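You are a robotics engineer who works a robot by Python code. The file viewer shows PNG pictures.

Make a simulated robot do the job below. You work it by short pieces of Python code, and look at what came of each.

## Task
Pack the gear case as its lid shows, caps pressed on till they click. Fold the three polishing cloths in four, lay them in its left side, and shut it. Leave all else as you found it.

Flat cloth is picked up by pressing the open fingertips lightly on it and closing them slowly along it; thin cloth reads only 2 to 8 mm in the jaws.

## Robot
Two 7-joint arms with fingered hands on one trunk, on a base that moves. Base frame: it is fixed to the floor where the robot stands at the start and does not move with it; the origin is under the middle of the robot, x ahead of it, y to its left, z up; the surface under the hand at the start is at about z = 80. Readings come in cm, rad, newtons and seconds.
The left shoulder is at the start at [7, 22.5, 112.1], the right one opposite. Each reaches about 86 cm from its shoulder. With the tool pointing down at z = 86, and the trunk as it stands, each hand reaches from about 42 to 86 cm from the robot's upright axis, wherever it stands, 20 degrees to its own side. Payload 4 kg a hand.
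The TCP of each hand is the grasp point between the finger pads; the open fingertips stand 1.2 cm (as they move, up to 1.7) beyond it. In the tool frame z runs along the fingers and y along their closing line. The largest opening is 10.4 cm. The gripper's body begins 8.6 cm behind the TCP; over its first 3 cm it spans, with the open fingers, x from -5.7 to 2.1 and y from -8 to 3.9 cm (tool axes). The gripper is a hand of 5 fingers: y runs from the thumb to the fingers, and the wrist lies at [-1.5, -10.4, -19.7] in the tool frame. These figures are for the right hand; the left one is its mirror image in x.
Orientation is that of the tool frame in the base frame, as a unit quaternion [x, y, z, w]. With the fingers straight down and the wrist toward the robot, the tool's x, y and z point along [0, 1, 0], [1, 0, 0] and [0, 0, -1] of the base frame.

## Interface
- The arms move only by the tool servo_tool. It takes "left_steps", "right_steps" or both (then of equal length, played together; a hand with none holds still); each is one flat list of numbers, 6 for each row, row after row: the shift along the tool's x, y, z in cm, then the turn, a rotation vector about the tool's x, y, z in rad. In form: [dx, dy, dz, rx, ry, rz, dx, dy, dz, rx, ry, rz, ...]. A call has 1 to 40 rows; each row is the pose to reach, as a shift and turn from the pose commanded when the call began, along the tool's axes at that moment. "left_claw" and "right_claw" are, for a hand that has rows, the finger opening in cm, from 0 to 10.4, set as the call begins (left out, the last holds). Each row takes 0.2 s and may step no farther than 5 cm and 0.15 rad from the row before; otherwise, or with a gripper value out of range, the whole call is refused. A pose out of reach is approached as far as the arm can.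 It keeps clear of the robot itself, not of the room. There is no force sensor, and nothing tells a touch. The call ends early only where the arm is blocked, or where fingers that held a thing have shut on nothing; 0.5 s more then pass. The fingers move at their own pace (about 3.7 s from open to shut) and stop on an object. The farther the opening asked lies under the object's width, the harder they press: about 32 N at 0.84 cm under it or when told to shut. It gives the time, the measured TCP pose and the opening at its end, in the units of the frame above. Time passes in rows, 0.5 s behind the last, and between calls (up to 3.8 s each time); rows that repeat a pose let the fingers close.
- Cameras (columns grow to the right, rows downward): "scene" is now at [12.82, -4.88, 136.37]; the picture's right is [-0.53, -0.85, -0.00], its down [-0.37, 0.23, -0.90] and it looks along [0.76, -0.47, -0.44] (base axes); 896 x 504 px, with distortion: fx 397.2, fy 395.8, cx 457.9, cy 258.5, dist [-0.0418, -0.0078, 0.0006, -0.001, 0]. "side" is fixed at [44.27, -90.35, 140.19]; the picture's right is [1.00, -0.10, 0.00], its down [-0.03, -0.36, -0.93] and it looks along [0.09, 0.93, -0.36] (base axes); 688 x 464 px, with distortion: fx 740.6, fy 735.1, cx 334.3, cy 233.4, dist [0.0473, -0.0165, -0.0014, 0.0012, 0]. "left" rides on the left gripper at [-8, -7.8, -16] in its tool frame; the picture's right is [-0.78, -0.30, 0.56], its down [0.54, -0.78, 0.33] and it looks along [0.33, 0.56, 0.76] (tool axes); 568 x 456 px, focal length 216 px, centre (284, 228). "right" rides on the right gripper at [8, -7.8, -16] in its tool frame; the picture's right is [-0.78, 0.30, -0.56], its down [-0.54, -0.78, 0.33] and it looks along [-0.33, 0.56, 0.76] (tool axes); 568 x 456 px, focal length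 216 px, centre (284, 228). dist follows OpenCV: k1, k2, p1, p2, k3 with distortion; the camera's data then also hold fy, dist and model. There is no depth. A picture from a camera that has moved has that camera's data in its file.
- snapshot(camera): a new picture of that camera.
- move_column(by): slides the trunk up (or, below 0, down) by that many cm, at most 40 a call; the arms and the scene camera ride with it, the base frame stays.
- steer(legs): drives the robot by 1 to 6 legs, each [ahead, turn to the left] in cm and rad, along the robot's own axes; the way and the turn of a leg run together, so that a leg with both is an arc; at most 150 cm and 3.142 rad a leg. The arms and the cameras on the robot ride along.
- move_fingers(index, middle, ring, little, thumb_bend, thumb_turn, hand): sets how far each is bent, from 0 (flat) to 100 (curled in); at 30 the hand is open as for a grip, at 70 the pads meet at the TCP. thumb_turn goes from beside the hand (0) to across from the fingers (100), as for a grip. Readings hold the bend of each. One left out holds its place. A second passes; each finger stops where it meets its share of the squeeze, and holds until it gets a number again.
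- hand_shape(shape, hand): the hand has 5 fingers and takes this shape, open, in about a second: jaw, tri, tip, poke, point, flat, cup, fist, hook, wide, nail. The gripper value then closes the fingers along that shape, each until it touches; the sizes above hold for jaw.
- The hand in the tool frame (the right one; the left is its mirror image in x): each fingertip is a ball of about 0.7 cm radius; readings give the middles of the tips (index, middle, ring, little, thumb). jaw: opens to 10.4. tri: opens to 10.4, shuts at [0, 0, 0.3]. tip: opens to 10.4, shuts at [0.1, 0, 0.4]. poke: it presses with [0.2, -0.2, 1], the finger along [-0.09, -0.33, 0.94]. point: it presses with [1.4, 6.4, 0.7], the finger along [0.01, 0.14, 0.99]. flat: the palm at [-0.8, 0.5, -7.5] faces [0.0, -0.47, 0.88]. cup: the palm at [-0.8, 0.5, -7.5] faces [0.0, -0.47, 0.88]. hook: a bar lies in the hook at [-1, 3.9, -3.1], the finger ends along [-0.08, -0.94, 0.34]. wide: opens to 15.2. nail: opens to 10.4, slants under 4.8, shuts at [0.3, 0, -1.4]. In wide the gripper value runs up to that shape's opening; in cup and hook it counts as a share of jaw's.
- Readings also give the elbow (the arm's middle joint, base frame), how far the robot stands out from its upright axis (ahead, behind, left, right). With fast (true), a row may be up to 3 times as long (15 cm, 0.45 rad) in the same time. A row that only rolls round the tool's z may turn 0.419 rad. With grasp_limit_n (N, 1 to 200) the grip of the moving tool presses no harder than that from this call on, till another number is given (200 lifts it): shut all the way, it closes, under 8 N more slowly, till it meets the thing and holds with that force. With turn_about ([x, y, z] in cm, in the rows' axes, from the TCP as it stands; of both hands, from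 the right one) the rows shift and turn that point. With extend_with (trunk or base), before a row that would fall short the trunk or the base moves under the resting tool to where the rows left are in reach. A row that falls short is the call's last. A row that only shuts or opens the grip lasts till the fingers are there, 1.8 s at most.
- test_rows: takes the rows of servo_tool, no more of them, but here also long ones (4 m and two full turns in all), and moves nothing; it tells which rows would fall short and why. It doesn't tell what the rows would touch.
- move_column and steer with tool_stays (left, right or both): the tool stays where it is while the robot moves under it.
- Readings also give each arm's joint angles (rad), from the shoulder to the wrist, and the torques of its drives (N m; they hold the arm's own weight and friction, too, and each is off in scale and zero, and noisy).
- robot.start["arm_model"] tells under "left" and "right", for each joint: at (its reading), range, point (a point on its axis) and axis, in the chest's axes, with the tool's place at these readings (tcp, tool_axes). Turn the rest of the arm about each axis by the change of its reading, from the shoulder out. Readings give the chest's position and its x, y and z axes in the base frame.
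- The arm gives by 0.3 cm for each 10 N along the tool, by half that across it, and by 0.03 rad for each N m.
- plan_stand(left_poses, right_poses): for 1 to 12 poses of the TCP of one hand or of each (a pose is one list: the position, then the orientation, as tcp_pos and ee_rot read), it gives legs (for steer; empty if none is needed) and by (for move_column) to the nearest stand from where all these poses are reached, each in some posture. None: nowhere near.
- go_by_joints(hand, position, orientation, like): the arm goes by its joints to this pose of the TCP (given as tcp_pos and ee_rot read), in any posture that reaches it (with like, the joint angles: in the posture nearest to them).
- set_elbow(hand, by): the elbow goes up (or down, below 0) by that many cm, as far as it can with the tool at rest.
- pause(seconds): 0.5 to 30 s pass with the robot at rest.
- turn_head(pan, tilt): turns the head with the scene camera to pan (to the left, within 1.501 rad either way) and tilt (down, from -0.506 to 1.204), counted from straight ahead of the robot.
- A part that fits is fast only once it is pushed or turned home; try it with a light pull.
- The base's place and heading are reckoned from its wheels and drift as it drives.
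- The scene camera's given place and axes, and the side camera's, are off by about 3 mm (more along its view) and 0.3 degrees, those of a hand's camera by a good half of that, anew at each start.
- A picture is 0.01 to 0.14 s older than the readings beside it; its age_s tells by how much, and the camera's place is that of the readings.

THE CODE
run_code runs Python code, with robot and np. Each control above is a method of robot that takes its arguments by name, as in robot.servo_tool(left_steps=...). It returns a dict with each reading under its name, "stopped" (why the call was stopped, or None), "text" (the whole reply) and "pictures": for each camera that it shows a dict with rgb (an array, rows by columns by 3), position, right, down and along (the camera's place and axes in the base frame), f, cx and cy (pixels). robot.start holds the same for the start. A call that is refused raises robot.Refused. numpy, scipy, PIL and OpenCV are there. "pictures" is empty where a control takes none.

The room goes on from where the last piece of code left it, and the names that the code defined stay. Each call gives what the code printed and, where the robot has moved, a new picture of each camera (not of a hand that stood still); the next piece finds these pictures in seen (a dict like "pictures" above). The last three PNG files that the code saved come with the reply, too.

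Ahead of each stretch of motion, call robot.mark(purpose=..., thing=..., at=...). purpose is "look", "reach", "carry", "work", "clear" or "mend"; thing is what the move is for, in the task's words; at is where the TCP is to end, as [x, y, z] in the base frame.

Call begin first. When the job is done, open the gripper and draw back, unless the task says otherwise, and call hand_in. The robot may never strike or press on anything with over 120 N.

Request:
begin()

```text
The code runs in /workdir/runs/start0.
clock: 0.0
left_tcp_pos: [62.78, -2.67, 126.41]
left_ee_rot: [0.708, 0.706, -0.002, 0.001]
left_gripper_width: 10.37
left_shape: jaw
left_bend: [30.0, 30.0, 30.0, 30.0, 30.0, 97.0]
left_fingertips: [[-0.49, 5.78, 0.31], [1.12, 5.85, 0.41], [2.79, 5.97, -0.01], [4.27, 5.69, -1.92], [-0.07, -5.95, 0.3]]
left_joint angles: [2.149, -0.056, -1.388, 0.709, -1.752, 1.637, -2.389]
left_joint torques: [18.84, 3.19, 3.41, -0.82, -0.39, -0.74, 0.21]
left_elbow: [34.3, 18.7, 130.3]
right_tcp_pos: [42.85, -43.55, 110.6]
right_ee_rot: [0.708, 0.707, 0.0, 0.0]
right_gripper_width: 10.37
right_shape: jaw
right_bend: [30.0, 30.0, 30.0, 30.0, 30.0, 97.0]
right_fingertips: [[0.6, 5.81, 0.21], [-1.14, 5.97, 0.35], [-2.77, 5.91, -0.03], [-4.23, 5.72, -1.94], [-0.04, -5.93, 0.24]]
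right_joint angles: [0.473, 1.578, 0.147, 1.979, 1.566, -1.545, 0.41]
right_joint torques: [5.55, 12.4, 5.92, -1.51, -0.31, 0.7, -0.03]
right_elbow: [8.5, -55.5, 113.4]
trunk travel left (down, up): [-61.6, 32.4]
robot x, y, heading: [-0.1, 0.09, -0.005]
stands out: [70.0, 27.0, 31.0, 62.0]
chest position: [0.02, -0.02, 112.08]
chest axes: [[1.0, 0.0, -0.0002], [0.0, 1.0, 0.0002], [0.0002, -0.0002, 1.0]]
head pan, tilt: [-0.557, 0.456]
at 0 s; pictures: scene, right, left, side
```

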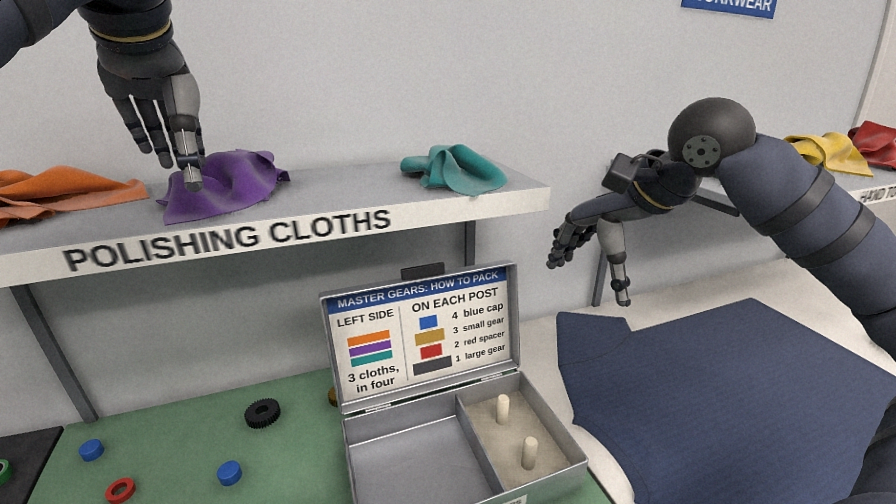

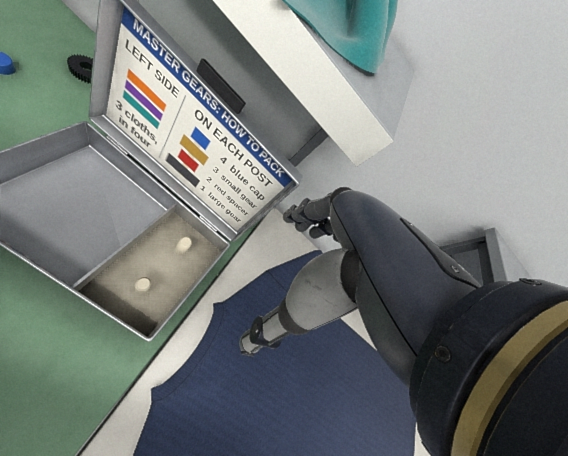

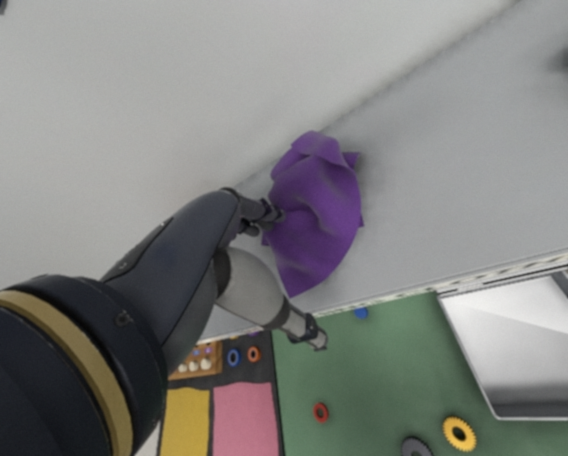

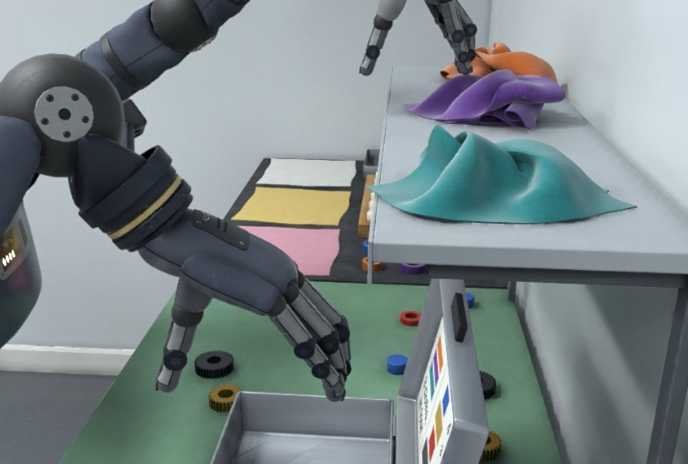

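```python
import numpy as np, cv2, json
from PIL import Image
print(robot.start.keys())
print(robot.start['arm_model'])
print(robot.start['pictures']['scene'].keys())
for k,v in robot.start['pictures'].items():
    print(k,{a:b for a,b in v.items() if a!='rgb'})
P={}
P['s0']=robot.start['pictures']['scene']; P['side0']=robot.start['pictures']['side']; P['l0']=robot.start['pictures']['left']; P['r0']=robot.start['pictures']['right']
robot.mark(purpose="look",thing="the mat with gears and cloths",at=[42.85,-43.55,110.6])
r=robot.turn_head(pan=0.0,tilt=0.75)
print(r['text'])
```

```text
dict_keys(['stopped', 'text', 'clock', 'left_tcp_pos', 'left_ee_rot', 'left_gripper_width', 'left_shape', 'left_bend', 'left_fingertips', 'left_joint angles', 'left_joint torques', 'left_elbow', 'right_tcp_pos', 'right_ee_rot', 'right_gripper_width', 'right_shape', 'right_bend', 'right_fingertips', 'right_joint angles', 'right_joint torques', 'right_elbow', 'trunk travel left (down, up)', 'robot x, y, heading', 'stands out', 'chest position', 'chest axes', 'head pan, tilt', 'pictures', 'arm_model'])
{'left': {'at': [2.1492, -0.05655, -1.38841, 0.70825, -1.75161, 1.63782, -2.38883], 'range': [[-1.15192, 2.96706], [-0.40143, 2.56563], [-2.56563, 2.56563], [0.03491, 2.51327], [-2.86234, 2.86234], [-2.00713, 2.00713], [-3.00197, 3.00197]], 'point': [[6.98, 15.52, 0.0], [6.98, 22.52, 0.0], [15.26, 21.97, 5.41], [34.28, 18.7, 18.26], [40.94, 13.36, 23.69], [52.33, -1.0, 34.1], [55.63, -1.03, 29.7]], 'axis': [[0.0, -1.0, 0.0002], [-0.5468, 0.0002, 0.8373], [-0.836, 0.0563, -0.5459], [0.5291, -0.1813, -0.829], [-0.5402, 0.6814, -0.4938], [0.5486, 0.7301, 0.4074], [-0.6005, 0.005, 0.7996]], 'slides': [False, False, False, False, False, False, False], 'tcp': [62.74, -2.62, 14.36], 'tool_axes': [[0.0026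, 1.0, -0.0043], [1.0, -0.0026, -0.0016], [-0.0016, -0.0043, -1.0]]}, 'right': {'at': [0.47298, 1.57725, 0.14608, 1.97885, 1.56504, -1.54409, 0.40963], 'range': [[-1.15192, 2.96706], [-0.40143, 2.56563], [-2.56563, 2.56563], [0.03491, 2.51327], [-2.86234, 2.86234], [-2.00713, 2.00713], [-3.00197, 3.00197]], 'point': [[6.98, -15.48, 0.01], [6.98, -22.48, 0.01], [6.95, -32.38, 0.07], [8.51, -55.47, 1.37], [16.58, -53.36, 7.1], [32.36, -44.98, 18.28], [35.67, -44.98, 13.89]], 'axis': [[0.0, -1.0, 0.0002], [-0.8901, -0.0001, -0.4557], [-0.0029, -1.0, 0.0059], [-0.5805, 0.0065, 0.8143], [0.7486, 0.3978, 0.5304], [0.3171, -0.9174, 0.2405], [0.6021, -0.0012, -0.7985]], 'slides': [False, False, False, False, False, False, False], 'tcp': [42.81, -43.5, -1.44], 'tool_axes': [[0.0009, 1.0, -0.0007], [1.0, -0.0009, 0.0003], [0.0003, -0.0008, -1.0]]}}
dict_keys(['position', 'right', 'down', 'along', 'f', 'cx', 'cy', 'fy', 'dist', 'model', 'age_s', 'rgb'])
scene {'position': array([ 12.82,  -4.88, 136.37]), 'right': array([-5.283e-01, -8.491e-01, -1.000e-04]), 'down': array([-0.373 ,  0.2322, -0.8983]), 'along': array([ 0.7627, -0.4745, -0.4394]), 'f': 397.2, 'cx': 457.9, 'cy': 258.5, 'fy': 395.8, 'dist': array([-0.0418, -0.0078,  0.0006, -0.001 ,  0.    ]), 'model': 'radial', 'age_s': 0.084}
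right {'position': array([ 35.04, -35.58, 126.61]), 'right': array([ 0.2948, -0.7766,  0.5568]), 'down': array([-0.7782, -0.5333, -0.3316]), 'along': array([ 0.5544, -0.3355, -0.7615]), 'f': 216.4, 'cx': 284.0, 'cy': 228.0, 'age_s': 0.114}
left {'position': array([ 55.09, -10.59, 142.54]), 'right': array([-0.3003, -0.7772, -0.5531]), 'down': array([-0.7758,  0.5363, -0.3324]), 'along': array([ 0.555 ,  0.3292, -0.7639]), 'f': 216.4, 'cx': 284.0, 'cy': 228.0, 'age_s': 0.111}
side {'position': array([ 44.27, -90.35, 140.19]), 'right': array([ 0.9954, -0.0957,  0.    ]), 'down': array([-0.0347, -0.3613, -0.9318]), 'along': array([ 0.0892,  0.9275, -0.363 ]), 'f': 740.6, 'cx': 334.3, 'cy': 233.4, 'fy': 735.1, 'dist': array([ 0.0473, -0.0165, -0.0014,  0.0012,  0.    ]), 'model': 'radial', 'age_s': 0.088}
clock: 1.4
left_tcp_pos: [62.78, -2.67, 126.41]
left_ee_rot: [0.708, 0.706, -0.002, 0.001]
left_gripper_width: 10.37
left_shape: jaw
left_bend: [30.0, 30.0, 30.0, 30.0, 30.0, 97.0]
left_fingertips: [[-0.49, 5.78, 0.31], [1.12, 5.85, 0.41], [2.79, 5.97, -0.01], [4.27, 5.69, -1.92], [-0.07, -5.95, 0.3]]
left_joint angles: [2.149, -0.056, -1.388, 0.709, -1.752, 1.637, -2.389]
left_joint torques: [18.81, 3.08, 3.63, -0.57, -0.38, -0.71, 0.17]
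left_elbow: [34.3, 18.7, 130.3]
right_tcp_pos: [42.85, -43.55, 110.6]
right_ee_rot: [0.708, 0.707, 0.0, 0.0]
right_gripper_width: 10.37
right_shape: jaw
right_bend: [30.0, 30.0, 30.0, 30.0, 30.0, 97.0]
right_fingertips: [[0.6, 5.81, 0.21], [-1.14, 5.97, 0.35], [-2.77, 5.91, -0.03], [-4.23, 5.72, -1.94], [-0.04, -5.93, 0.24]]
right_joint angles: [0.473, 1.578, 0.147, 1.979, 1.566, -1.545, 0.41]
right_joint torques: [5.72, 12.65, 6.26, -1.55, -0.33, 0.73, 0.04]
right_elbow: [8.5, -55.5, 113.4]
trunk travel left (down, up): [-61.6, 32.4]
robot x, y, heading: [-0.1, 0.09, -0.005]
stands out: [70.0, 27.0, 31.0, 62.0]
chest position: [0.02, -0.02, 112.08]
chest axes: [[1.0, 0.0, -0.0002], [0.0, 1.0, 0.0002], [0.0002, -0.0002, 1.0]]
head pan, tilt: [0.0, 0.75]
at 1 s; pictures: scene, side
```

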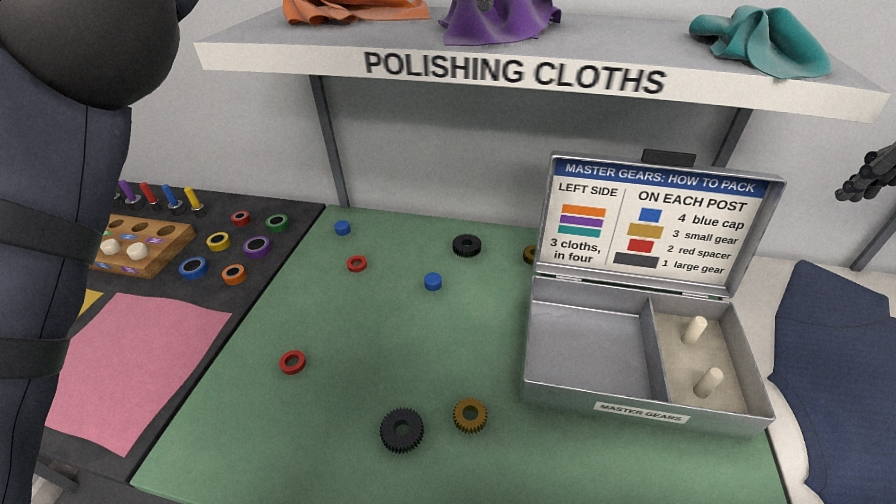

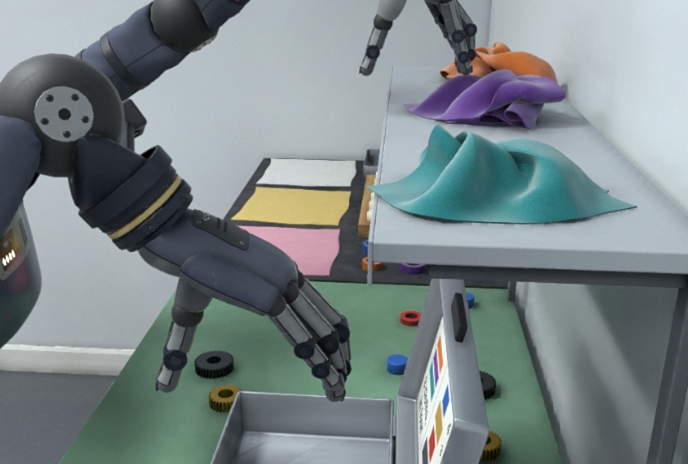

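```python
from scipy.spatial.transform import Rotation as Rot
P['s1']=seen['scene']; P['side1']=seen['side']
def Kd(c):
    K=np.array([[c['f'],0,c['cx']],[0,c.get('fy',c['f']),c['cy']],[0,0,1.]])
    d=np.array(c.get('dist',np.zeros(5)),float)
    return K,d
def Rc(c): return np.array([c['right'],c['down'],c['along']],float)
def ray(c,u,v):
    K,d=Kd(c)
    p=cv2.undistortPointsIter(np.array([[[u,v]]],float),K,d,None,None,(3,50,1e-9))[0,0]
    w=Rc(c).T@np.array([p[0],p[1],1.]); return np.array(c['position'],float),w/np.linalg.norm(w)
def onz(c,u,v,z):
    o,w=ray(c,u,v); return o+w*(z-o[2])/w[2]
def proj(c,X):
    X=np.atleast_2d(np.array(X,float)); K,d=Kd(c)
    Y=(X-np.array(c['position']))@Rc(c).T
    p,_=cv2.projectPoints(Y,np.zeros(3),np.zeros(3),K,d); return p[:,0,:]
def tri(*obs):
    A=np.zeros((3,3));b=np.zeros(3);rs=[]
    for c,u,v in obs:
        o,w=ray(c,u,v);M=np.eye(3)-np.outer(w,w);A+=M;b+=M@o;rs.append((o,M))
    X=np.linalg.solve(A,b); return X.round(2),[round(float(np.linalg.norm(M@(X-o))),2) for o,M in rs]
def crop(c,x0,y0,x1,y1,s,name,grid=20,pts=None):
    im=c['rgb'][y0:y1,x0:x1]
    im=cv2.resize(im,None,fx=s,fy=s,interpolation=cv2.INTER_CUBIC).copy()
    if grid:
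        for x in range((x0//grid+1)*grid,x1,grid):
            X=int((x-x0+.5)*s); cv2.line(im,(X,0),(X,8),(255,255,0),1); cv2.putText(im,str(x),(X-12,20),0,0.4,(255,255,0),1)
        for y in range((y0//grid+1)*grid,y1,grid):
            Y=int((y-y0+.5)*s); cv2.line(im,(0,Y),(8,Y),(255,255,0),1); cv2.putText(im,str(y),(10,Y+4),0,0.4,(255,255,0),1)
    if pts is not None:
        for u,v in pts: cv2.drawMarker(im,(int(round((u-x0+.5)*s)),int(round((v-y0+.5)*s))),(255,0,255),0,8,1)
    Image.fromarray(im).save(name); return im
crop(P['s1'],500,130,820,450,4,'a.png')
crop(P['s1'],260,200,560,470,4,'b.png')
crop(P['side1'],130,260,570,464,3,'c.png')
print({a:b for a,b in P['s1'].items() if a!='rgb'})
```

```text
{'position': array([ 1.3320e+01, -3.0000e-02,  1.3378e+02]), 'right': array([ 0.e+00, -1.e+00, -2.e-04]), 'down': array([-6.816e-01,  2.000e-04, -7.318e-01]), 'along': array([ 7.318e-01,  1.000e-04, -6.816e-01]), 'f': 397.2, 'cx': 457.9, 'cy': 258.5, 'fy': 395.8, 'dist': array([-0.0418, -0.0078,  0.0006, -0.001 ,  0.    ]), 'model': 'radial', 'age_s': 0.091}
at 1 s; pictures: a.png, b.png, c.png
```

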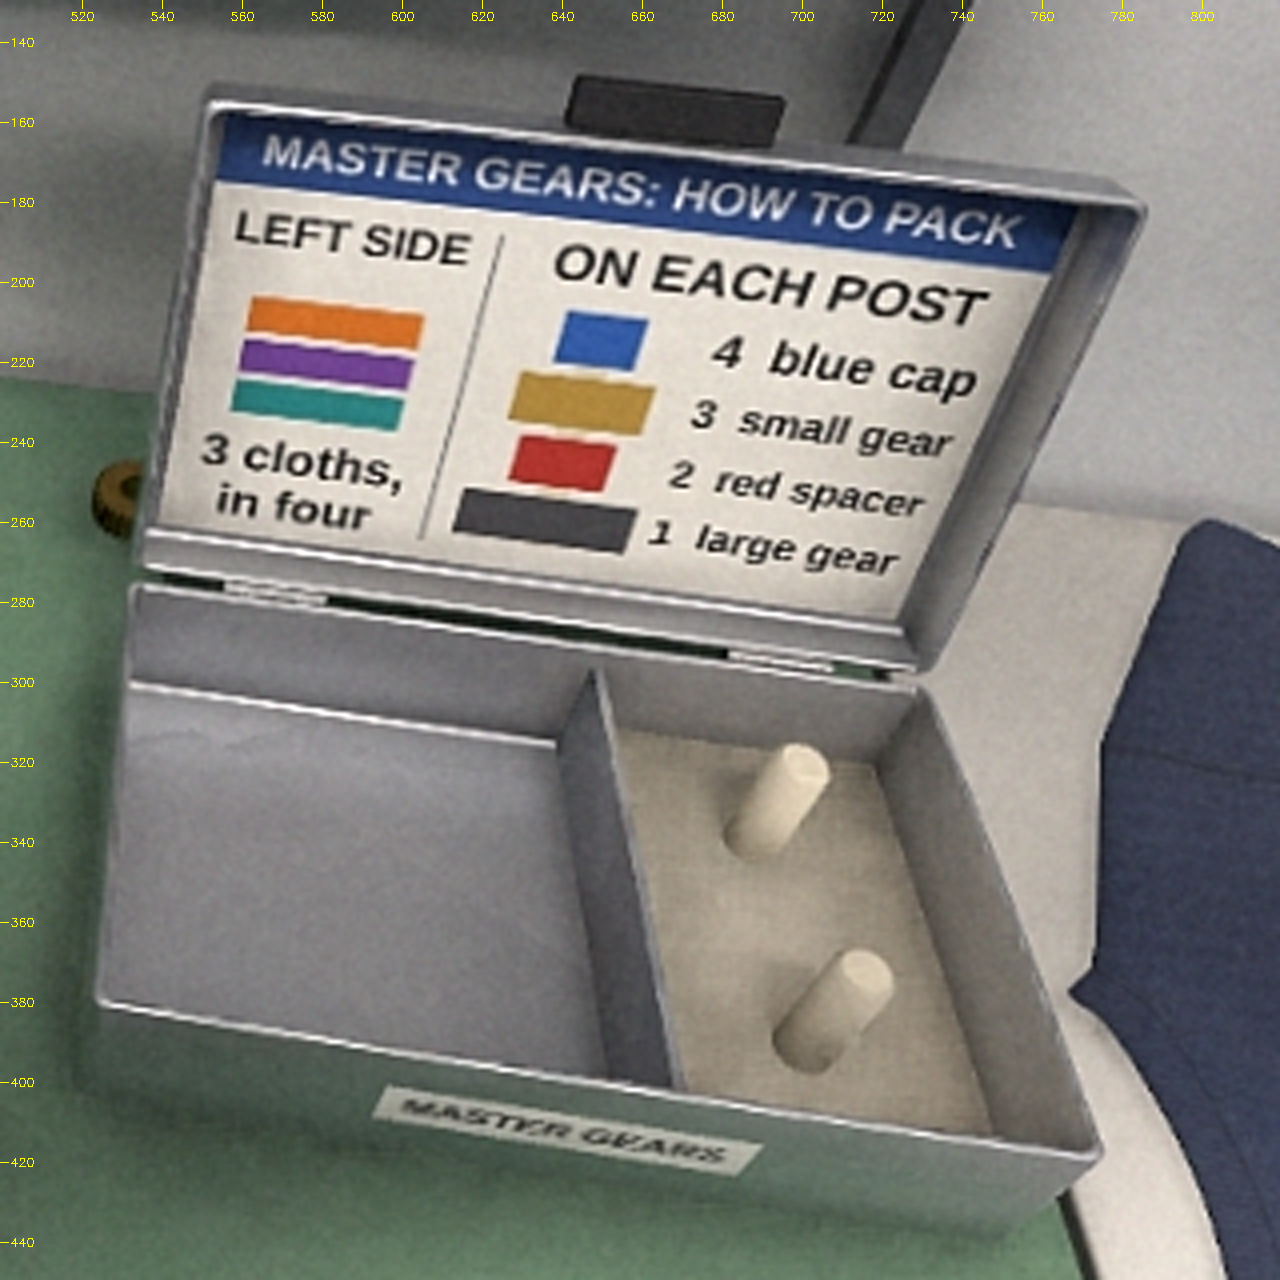

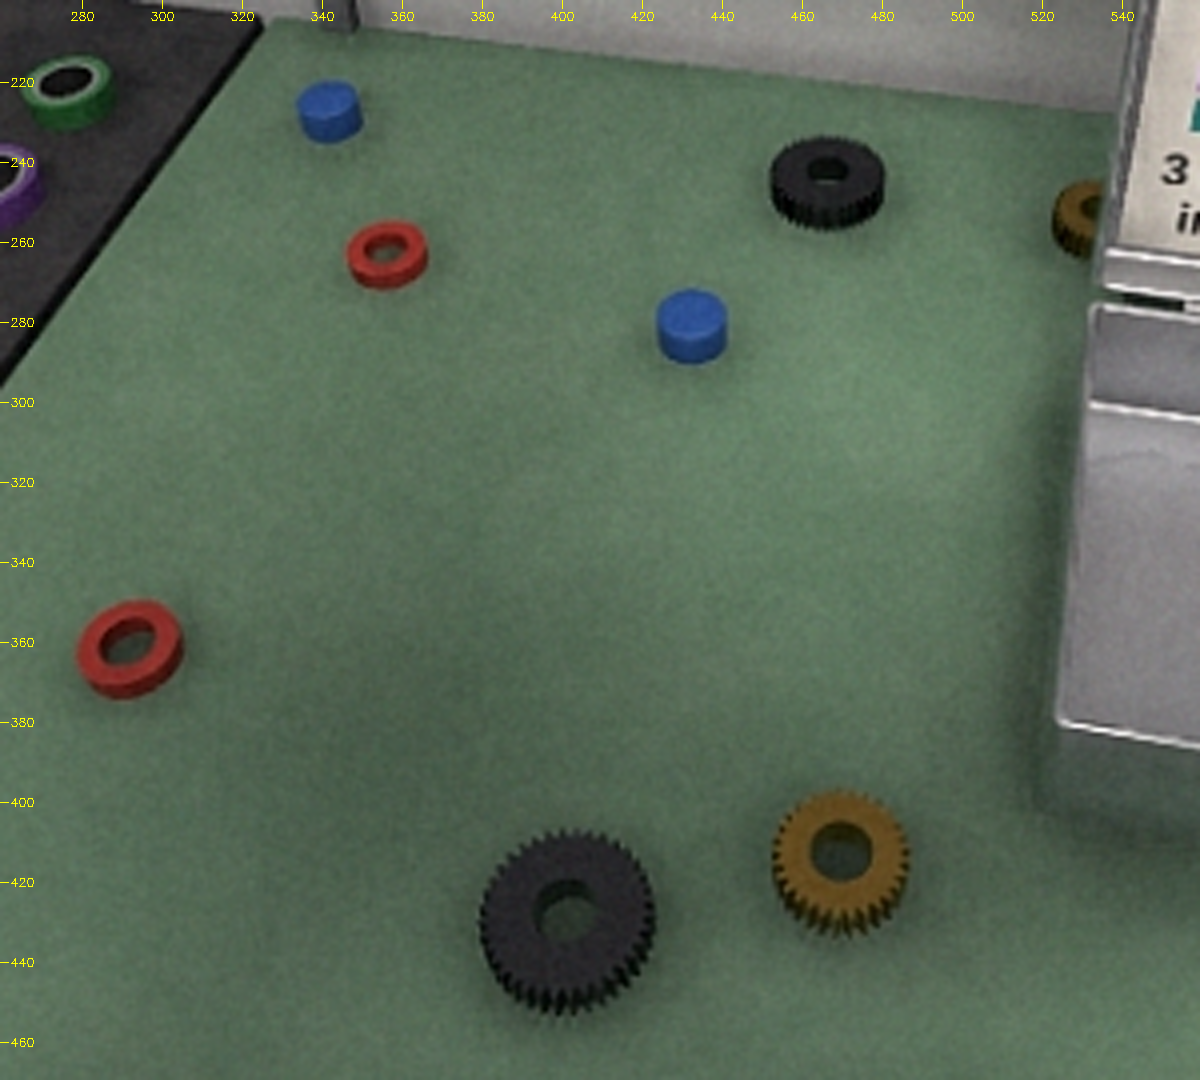

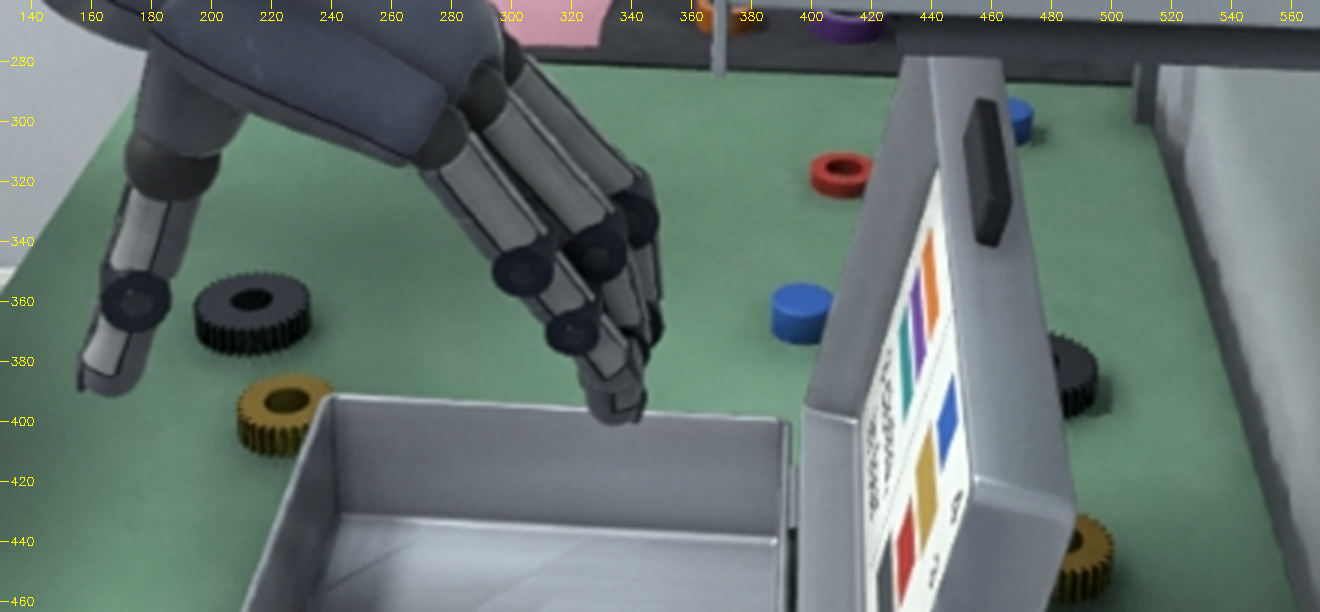

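```python
s1=P['s1'];sd=P['side1'];s0=P['s0'];r0=P['r0'];l0=P['l0']
def c1(x,y): return (500+x/4-.5,130+y/4-.5)
def c2(x,y): return (260+x/4-.5,200+y/4-.5)
def c3(x,y): return (130+x/3-.5,260+y/3-.5)
print('LG1 top',tri((s1,*c2(567,912)),(sd,*c3(252,299))))
print('SG1 top',tri((s1,*c2(841,852)),(sd,*c3(287,400))))
print('red2 top',tri((s1,*c2(386,248)),(sd,*c3(842,167))))
print('cap1 top',tri((s1,*c2(692,314)),(sd,*c3(803,299))))
print('case FL',tri((s1,*c1(101,998)),(sd,*c3(328,396))))
print('case BL',tri((s1,*c1(135,587)),(sd,*c3(788,421))))
for n,p,z in [('LG2',c2(828,170),81.8),('SG2',c2(1106,207),81.8),('cap2',c2(329,103),81.8),('red1',c2(128,640),81)]:
    print(n,onz(s1,*p,z).round(2))
crop(s0,310,250,610,504,4,'a.png')
crop(r0,0,0,320,350,4,'b.png')
crop(s0,0,120,560,290,2,'c.png')
```

```text
LG1 top (array([35.7 ,  7.3 , 82.45]), [0.2, 0.2])
SG1 top (array([37.81, -1.69, 82.33]), [0.21, 0.21])
red2 top (array([67.74, 19.22, 82.09]), [0.18, 0.18])
cap1 top (array([62.91,  4.48, 82.59]), [0.17, 0.17])
case FL (array([40.07, -8.81, 87.08]), [0.22, 0.22])
case BL (array([ 59.09, -12.48,  87.  ]), [0.1, 0.1])
LG2 [74.01 -1.75 81.8 ]
SG2 [ 71.22 -15.35  81.8 ]
cap2 [79.51 24.58 81.8 ]
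red1 [47.07 25.63 81.  ]
at 1 s; pictures: a.png, b.png, c.png
```

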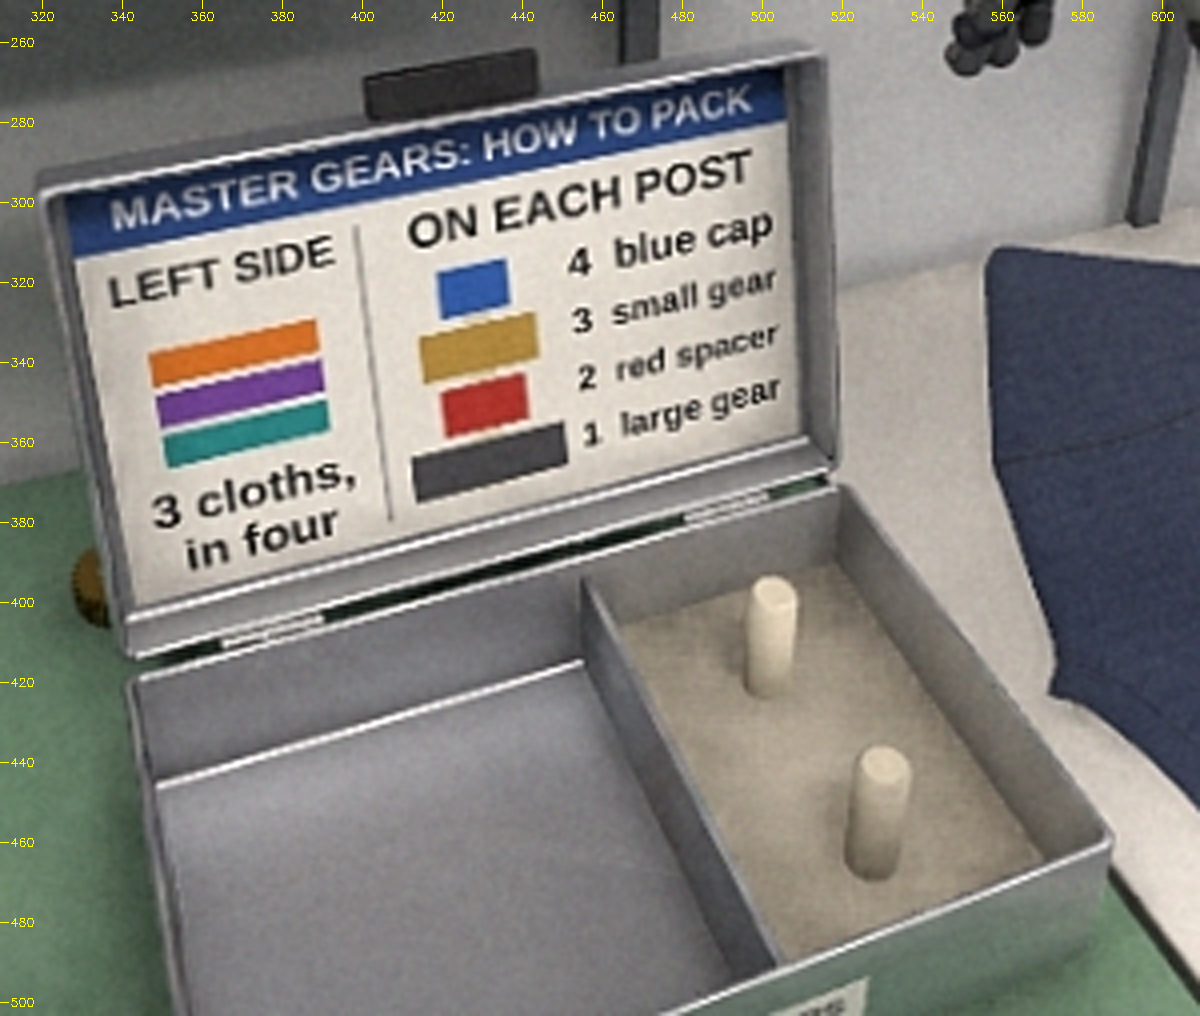

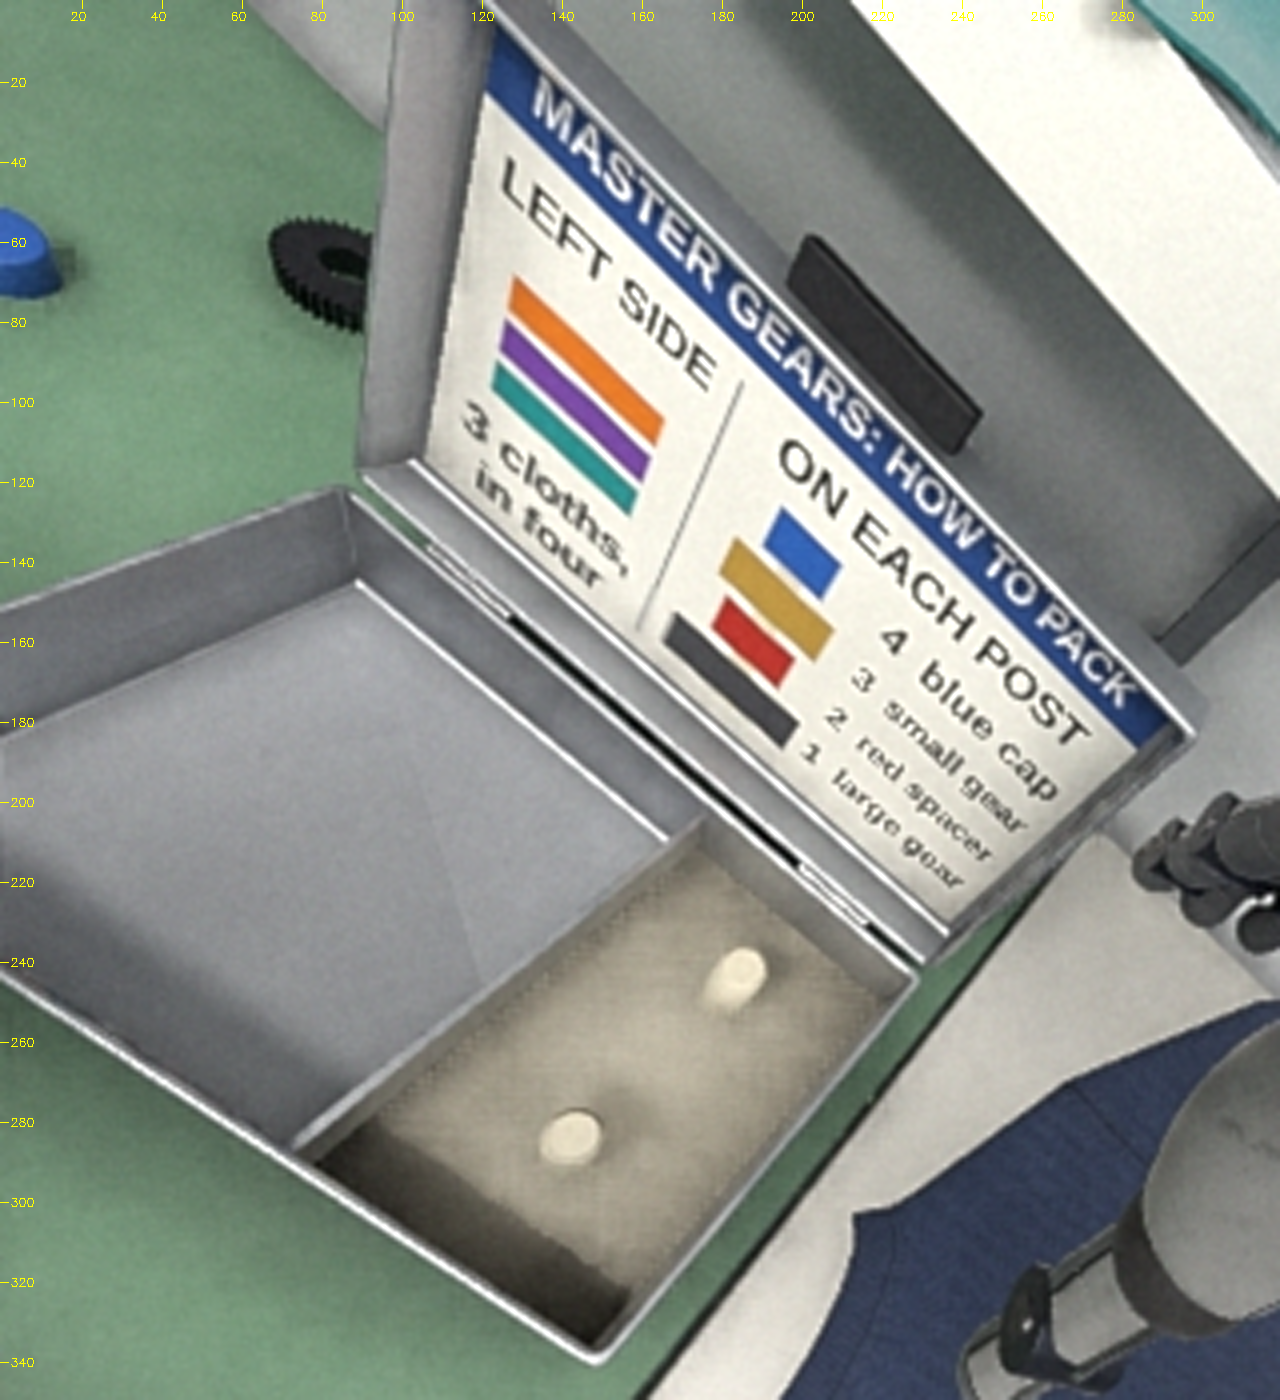

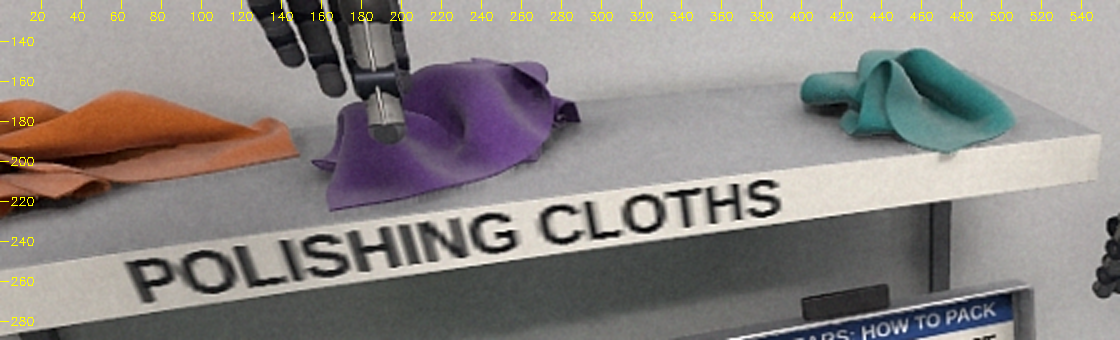

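```python
def a0(x,y): return (310+x/4-.5,250+y/4-.5)
def b0(x,y): return (x/4-.5,y/4-.5)
print('postB top',tri((s1,*c1(806,763)),(s0,*a0(775,593)),(r0,*b0(742,973))))
print('postA top',tri((s1,*c1(868,972)),(s0,*a0(885,765)),(r0,*b0(571,1138))))
print('postB base',tri((s1,*c1(751,841)),(s0,*a0(767,680))))
print('FR',tri((s1,*c1(1098,1152)),(s0,*a0(1108,842)),(r0,*b0(598,1358))))
print('BR',tri((s1,*c1(920,690)),(s0,*a0(845,487)),(r0,*b0(915,980))))
print('BL',tri((s1,*c1(135,587)),(s0,*a0(132,682)),(r0,*b0(345,488)),(sd,*c3(788,421))))
print('div back',tri((s1,*c1(596,671)),(s0,*a0(586,580)),(r0,*b0(700,820))))
print('div front',tri((s1,*c1(678,1087)),(s0,*a0(778,965)),(r0,*b0(295,1150))))
print('floor BL',tri((s1,*c1(130,685)),(s0,*a0(158,787)),(r0,*b0(358,582)),(sd,*c3(778,541))))
print('lid TR',tri((s1,*c1(1143,207)),(s0,*a0(825,58)),(r0,*b0(1192,737)),(sd,*c3(972,481))))
print('lid TL',tri((s1,*c1(211,105)),(s0,*a0(42,195)),(sd,*c3(905,57))))
print('tab TR',tri((s1,*c1(783,98)),(s0,*a0(535,50)),(r0,*b0(982,412))))
print('tab TL',tri((s1,*c1(578,77)),(s0,*a0(365,78)),(r0,*b0(812,236))))
print('foam BR',tri((s1,*c1(876,767)),(s0,*a0(836,564))))
print('shelf FR top',tri((s1,889,93),(s0,549,186),(sd,369,244),(r0,392,142)))
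print('shelf FR bot',tri((s1,879,122),(s0,549,209),(sd,369,284),(r0,360,164)))
print('shelf FL top',tri((s1,194,43),(sd,392,67)))
for n,p in [('matFL',(132,486)),('matBL',(326,205)),('matB',(535,226)),('matR',(766,432)),('matR2',(786,503)),('matF',(205,503))]:
    print(n,onz(s1,*p,80.5).round(1))
```

```text
postB top (array([ 48.97, -36.05,  88.02]), [0.22, 0.2, 0.33])
postA top (array([ 40.35, -34.35,  87.98]), [0.19, 0.17, 0.24])
postB base (array([ 50.93, -37.56,  80.56]), [0.02, 0.02])
FR (array([ 34.27, -39.35,  87.21]), [0.1, 0.04, 0.13])
BR (array([ 53.  , -42.94,  87.31]), [0.3, 0.17, 0.25])
BL (array([ 59.06, -12.65,  87.07]), [0.22, 0.23, 0.21, 0.08])
div back (array([ 55.01, -30.8 ,  86.31]), [0.24, 0.25, 0.37])
div front (array([ 37.09, -27.32,  86.33]), [0.32, 0.24, 0.54])
floor BL (array([ 58.67, -12.93,  81.37]), [0.07, 0.21, 0.22, 0.11])
lid TR (array([ 57.76, -44.07, 106.44]), [0.17, 0.13, 0.22, 0.04])
lid TL (array([ 63.68, -13.72, 105.73]), [0.87, 0.86, 1.71])
tab TR (array([ 61.58, -32.41, 108.21]), [0.15, 0.18, 0.21])
tab TL (array([ 62.86, -25.71, 108.17]), [0.16, 0.23, 0.3])
foam BR (array([ 53.86, -43.8 ,  81.66]), [0.05, 0.05])
shelf FR top (array([ 51.28, -43.68, 121.2 ]), [0.15, 0.29, 0.2, 0.24])
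shelf FR bot (array([ 51.12, -43.9 , 118.17]), [0.25, 0.07, 0.08, 0.16])
shelf FL top (array([ 65.58,  32.21, 121.39]), [0.1, 0.1])
matFL [28.4 41.  80.5]
matBL [88.8 30.5 80.5]
matB [ 80.9 -16.7  80.5]
matR [ 35.3 -42.6  80.5]
matR2 [ 26.3 -40.4  80.5]
matF [26.9 30.6 80.5]
at 1 s; pictures: none, as the robot has not moved
```

```python
TH=np.radians(-10.75)
def Rz(a): return Rot.from_rotvec([0,0,a]).as_matrix()
RB=Rz(TH)
def B2W(p): return RB@np.array(p,float)
def W2B(p): return RB.T@np.array(p,float)
R0=np.array([[0,1,0],[1,0,0],[0,0,-1.]])
def ori(yaw,pitch=0,roll=0):
    # degrees; yaw in the bench frame; pitch>0: fingers lean forward (away from the wrist)
    return RB@Rz(np.radians(yaw))@Rot.from_euler('y',-pitch,degrees=True).as_matrix()@Rot.from_euler('x',roll,degrees=True).as_matrix()@R0
ST={k:v for k,v in robot.start.items()}
def upd(r):
    for k,v in r.items():
        if k!='pictures': ST[k]=v
    return r
def pose(h): return np.array(ST[h+'_tcp_pos'],float),Rot.from_quat(ST[h+'_ee_rot']).as_matrix()
def rel(p0,Ra,p,R): return list(Ra.T@(np.array(p)-p0))+list(Rot.from_matrix(Ra.T@R).as_rotvec())
def q(R): return [float(x) for x in Rot.from_matrix(R).as_quat()]
def test(h,poses):
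    p0,Ra=pose(h); rows=[]
    for p,R in poses: rows+=rel(p0,Ra,p,R)
    r=robot.test_rows(**{h+'_steps':[float(x) for x in rows]}); return r['text']
parts={'LG1':[35.7,7.3,82.4],'SG1':[37.81,-1.69,82.3],'red1':[46.4,25.1,82],'red2':[67.74,19.22,82.1],'cap1':[62.91,4.48,82.6],'LG2':[73.3,-1.75,82.4],'SG2':[70.6,-15.2,82.4],'cap2':[78.5,24.2,82.6],'A':[40.35,-34.35,88],'B':[48.97,-36.05,88]}
for k,v in parts.items(): print(k,W2B(v).round(1))
print(test('left',[(B2W([45,5,126]),ori(0)),(B2W([35,13,95]),ori(-20)),(parts['LG1'],ori(-20)),(B2W([35,13,95]),ori(-20)),(B2W([46,-26,95]),ori(-40)),(B2W([54.8,-26,95]),ori(-40)),(B2W([54.8,-26,85]),ori(-40))]))
print(test('right',[(B2W([45,-26,100]),ori(20)),(B2W([35,13,95]),ori(45)),(parts['LG1'],ori(45)),(B2W([41,33.5,85]),ori(55)),(B2W([63,31.5,85]),ori(45)),(B2W([72,12,85]),ori(30))]))
print(robot.plan_stand(left_poses=[list(map(float,parts[k]))+q(ori(y)) for k,y in [('LG1',-20),('red1',0),('red2',0),('SG2',-25),('cap2',10),('A',-35),('B',-35)]])['text'])
```

```text
LG1 [33.7 13.8 82.4]
SG1 [37.5  5.4 82.3]
red1 [40.9 33.3 82. ]
red2 [63.  31.5 82.1]
cap1 [61.  16.1 82.6]
LG2 [72.3 12.  82.4]
SG2 [72.2 -1.8 82.4]
cap2 [72.6 38.4 82.6]
A [ 46.  -26.2  88. ]
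B [ 54.8 -26.3  88. ]
left hand would fall short: row 3, 4, 5, 6, 7 (row 3: joint 4 at its end (1 is at the shoulder); short by 11.7 cm and 0.0 rad; no clear posture reaches the last pose from here; it does with the tool turned by [-0.401, -0.332, 0.0] rad about the base axes; with extend_with the robot looks for a place from which the rows are in reach)
left fingertips at the last pose, as now bent (base frame): [[52.2, -40.6, 84.7], [53.5, -39.6, 84.6], [54.9, -38.6, 85.0], [55.9, -37.4, 86.9], [45.2, -31.2, 84.8]]
right hand would fall short: row 2, 5 (row 2: joint 4 at its end (1 is at the shoulder); short by 30.2 cm and 0.332 rad; another posture of the arm reaches the last pose; with extend_with the robot looks for a place from which the rows are in reach)
right fingertips at the last pose, as now bent (base frame): [[78.2, 0.9, 84.7], [78.9, -0.7, 84.6], [79.4, -2.3, 85.0], [79.7, -3.8, 86.9], [67.4, -3.6, 84.8]]
legs: [[15.0, 0.0], [0.0, -0.524]]
by: 20.0
at 1 s; pictures: scene, side
```

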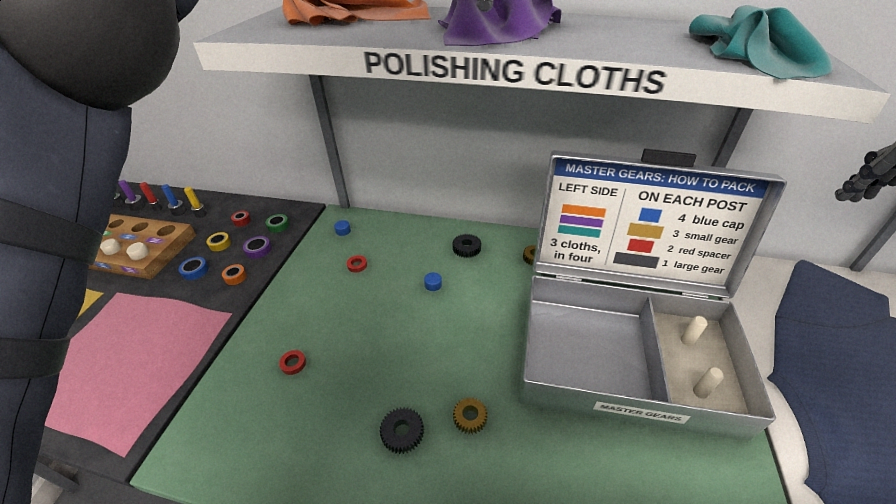

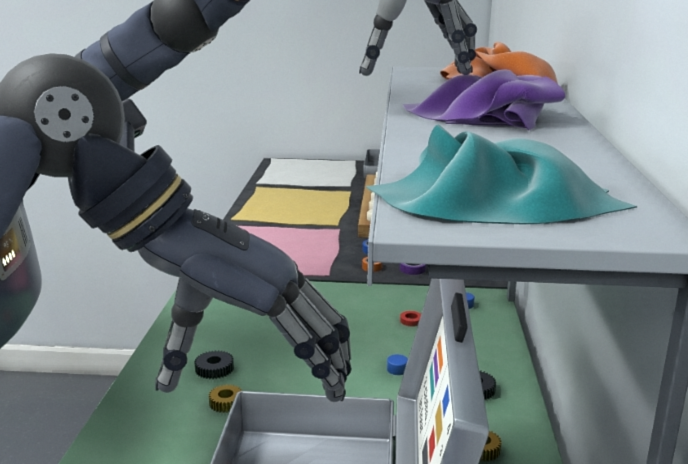

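```python
from scipy.optimize import least_squares
AM=robot.start['arm_model']
def fk(h,qs):
    m=AM[h];R=np.eye(3);t=np.zeros(3);pts=[];axs=[]
    for i in range(7):
        a=np.array(m['axis'][i]);a=a/np.linalg.norm(a);p=np.array(m['point'][i])
        pts.append(R@p+t);axs.append(R@a)
        Ri=Rot.from_rotvec(a*(qs[i]-m['at'][i])).as_matrix()
        t=R@(p-Ri@p)+t;R=R@Ri
    return R@np.array(m['tcp'])+t,R@np.array(m['tool_axes']).T,np.array(pts),np.array(axs)
def ikstep(h,qs,p,R,it=30,k0=0.03):
    qs=np.array(qs,float);rg=np.array(AM[h]['range']);mid=rg.mean(1);hw=(rg[:,1]-rg[:,0])/2
    for _ in range(it):
        x,Rr,pts,axs=fk(h,qs)
        e=np.r_[(p-x)/30,Rot.from_matrix(R@Rr.T).as_rotvec()]
        J=np.vstack([np.cross(axs,x-pts).T/30,axs.T])
        Ji=J.T@np.linalg.inv(J@J.T+1e-4*np.eye(6))
        g=-((qs-mid)/hw)**5
        dq=Ji@e+(np.eye(7)-Ji@J)@g*k0
        dq*=min(1,0.3/max(abs(dq).max(),1e-9))
        qs=np.clip(qs+dq,rg[:,0],rg[:,1])
    x,Rr,pts,axs=fk(h,qs)
    return qs,np.linalg.norm(p-x),np.linalg.norm(Rot.from_matrix(R@Rr.T).as_rotvec()),pts
def allik(h,p,R,chest,heading,n=25,seed=0):
    Rh=Rz(heading);pc=Rh.T@(np.array(p)-chest);Rc_=Rh.T@R
    rg=np.array(AM[h]['range']);rs=np.random.RandomState(seed);out=[]
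    for i in range(n):
        qs,e,er,pts=ikstep(h,rg[:,0]+rs.rand(7)*(rg[:,1]-rg[:,0]),pc,Rc_,40,0.3)
        qs,e,er,pts=ikstep(h,qs,pc,Rc_,5,0)
        if e<.1 and er<.01: out.append((qs.round(2),W2B(Rh@pts[3]+chest).round(0),round(float(np.minimum(qs-rg[:,0],rg[:,1]-qs).min()),2)))
    return sorted(out,key=lambda t:-t[2])
for h in ['left','right']:
    x,Rr,pts,axs=fk(h,AM[h]['at']);print(h,(Rr.T@(pts-x).T).T.round(1),(Rr.T@axs.T).T.round(2)[4:])
for zc in [112,122]:
  print('chest',zc)
  for k,y in [('LG1',-20),('SG1',-30),('red1',0),('red2',0),('LG2',-10),('SG2',-25),('cap2',10),('A',-35),('B',-35)]:
    o=allik('left',parts[k],ori(y),np.array([0,0,zc]),TH,n=10)
    print(k,o[:2])
```

```text
left [[ 18.1 -55.8  14.4]
 [ 25.1 -55.8  14.3]
 [ 24.5 -47.5   8.9]
 [ 21.2 -28.5  -3.9]
 [ 15.9 -21.9  -9.4]
 [  1.5 -10.4 -19.7]
 [  1.5  -7.1 -15.3]] [[ 0.68 -0.54  0.49]
 [ 0.73  0.55 -0.41]
 [ 0.   -0.6  -0.8 ]]
right [[ 28.  -35.9  -1.5]
 [ 21.  -35.8  -1.5]
 [ 11.1 -35.9  -1.5]
 [-12.  -34.3  -2.8]
 [ -9.9 -26.2  -8.5]
 [ -1.5 -10.4 -19.7]
 [ -1.5  -7.1 -15.3]] [[ 0.4   0.75 -0.53]
 [-0.92  0.32 -0.24]
 [-0.    0.6   0.8 ]]
chest 112
LG1 []
SG1 [(array([ 1.16,  0.73, -1.58,  2.42, -2.59,  1.36, -1.93]), array([ 31.,  43., 102.]), 0.1), (array([ 1.33,  0.71, -1.75,  2.42, -2.58,  1.29, -1.81]), array([ 32.,  43., 105.]), 0.1)]
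red1 [(array([-0.22,  1.5 , -0.16,  2.35, -2.46,  0.96, -2.1 ]), array([  8.,  55., 109.]), 0.16), (array([ 1.02,  1.56, -1.43,  2.35, -2.47,  0.91, -2.02]), array([  9.,  55., 111.]), 0.16)]
red2 [(array([ 1.45,  0.98, -1.71,  1.58, -2.13,  0.84, -2.29]), array([ 27.,  49., 109.]), 0.72), (array([ 1.35,  0.98, -1.58,  1.58, -2.16,  0.89, -2.33]), array([ 26.,  49., 108.]), 0.67)]
LG2 [(array([ 1.18,  0.36, -1.14,  1.1 ,  0.8 , -1.07,  0.54]), array([ 36.,  32., 101.]), 0.76), (array([ 1.51,  0.39, -1.81,  1.1 , -1.94,  0.79, -2.38]), array([ 38.,  33., 110.]), 0.62)]
SG2 [(array([ 1.34,  0.09, -1.42,  0.83,  1.08, -0.9 ,  0.39]), array([ 39.,  23., 105.]), 0.49), (array([ 1.18,  0.03, -1.03,  0.83,  0.77, -1.04,  0.26]), array([ 38.,  22., 100.]), 0.43)]
cap2 [(array([ 0.89,  0.26,  0.08,  1.  ,  0.13, -1.27, -0.05]), array([33., 31., 94.]), 0.66), (array([ 0.91,  0.16,  0.29,  1.  , -0.04, -1.28, -0.17]), array([34., 28., 94.]), 0.56)]
A [(array([ 1.26, -0.28, -1.4 ,  1.36,  0.69, -1.38,  0.98]), array([ 37.,  12., 103.]), 0.13), (array([ 1.3 , -0.27, -1.44,  1.36,  0.73, -1.35,  1.01]), array([ 37.,  12., 104.]), 0.13)]
B [(array([ 1.58, -0.32, -1.75,  1.01, -1.96,  0.97, -2.24]), array([ 38.,  10., 112.]), 0.08), (array([ 1.59, -0.32, -1.75,  1.01, -1.95,  0.96, -2.24]), array([ 38.,  10., 112.]), 0.08)]
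chest 122
LG1 [(array([-0.32,  0.35, -0.34,  2.41,  0.11, -1.34,  0.18]), array([-1., 33., 92.]), 0.1)]
SG1 [(array([-0.08,  0.21, -0.54,  2.24,  0.09, -1.41,  0.1 ]), array([ 6., 28., 89.]), 0.28), (array([-0.04,  0.28, -0.59,  2.24,  0.11, -1.4 ,  0.18]), array([ 7., 31., 90.]), 0.28)]
red1 [(array([-0.26,  0.36,  0.24,  2.17,  0.42, -1.31,  0.02]), array([ 1., 34., 92.]), 0.34), (array([-0.09, -0.07,  0.49,  2.17,  0.28, -1.48, -0.45]), array([ 6., 21., 89.]), 0.33)]
red2 [(array([ 0.44,  0.25,  0.02,  1.43,  0.27, -1.24, -0.06]), array([23., 31., 94.]), 0.65), (array([ 0.45,  0.19,  0.1 ,  1.43,  0.21, -1.26, -0.13]), array([23., 29., 94.]), 0.59)]
LG2 [(array([ 1.35,  0.3 , -1.85,  0.91, -2.  ,  0.62, -2.37]), array([ 38.,  30., 114.]), 0.63), (array([ 1.33,  0.31, -1.81,  0.91, -2.03,  0.64, -2.39]), array([ 38.,  31., 114.]), 0.62)]
SG2 [(array([ 1.03, -0.11, -0.79,  0.57,  0.56, -0.84,  0.07]), array([ 36.,  18., 106.]), 0.29), (array([ 1.01, -0.13, -0.7 ,  0.57,  0.5 , -0.85,  0.04]), array([ 35.,  17., 106.]), 0.27)]
cap2 [(array([ 0.84,  0.18,  0.24,  0.8 ,  0.03, -1.01, -0.15]), array([ 32.,  29., 102.]), 0.59), (array([ 0.85,  0.14,  0.35,  0.8 , -0.05, -1.01, -0.2 ]), array([ 33.,  28., 102.]), 0.54)]
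A [(array([ 0.97, -0.28, -1.38,  1.27,  0.42, -1.27,  0.88]), array([ 33.,  11., 105.]), 0.12), (array([ 1.  , -0.28, -1.41,  1.27,  0.45, -1.26,  0.9 ]), array([ 33.,  12., 105.]), 0.12)]
B [(array([ 1.18, -0.35, -1.48,  0.89,  0.72, -1.  ,  0.76]), array([ 35.,   9., 111.]), 0.05), (array([ 1.11, -0.36, -1.36,  0.89,  0.61, -1.04,  0.69]), array([ 34.,   9., 109.]), 0.05)]
at 1 s; pictures: none, as the robot has not moved
```

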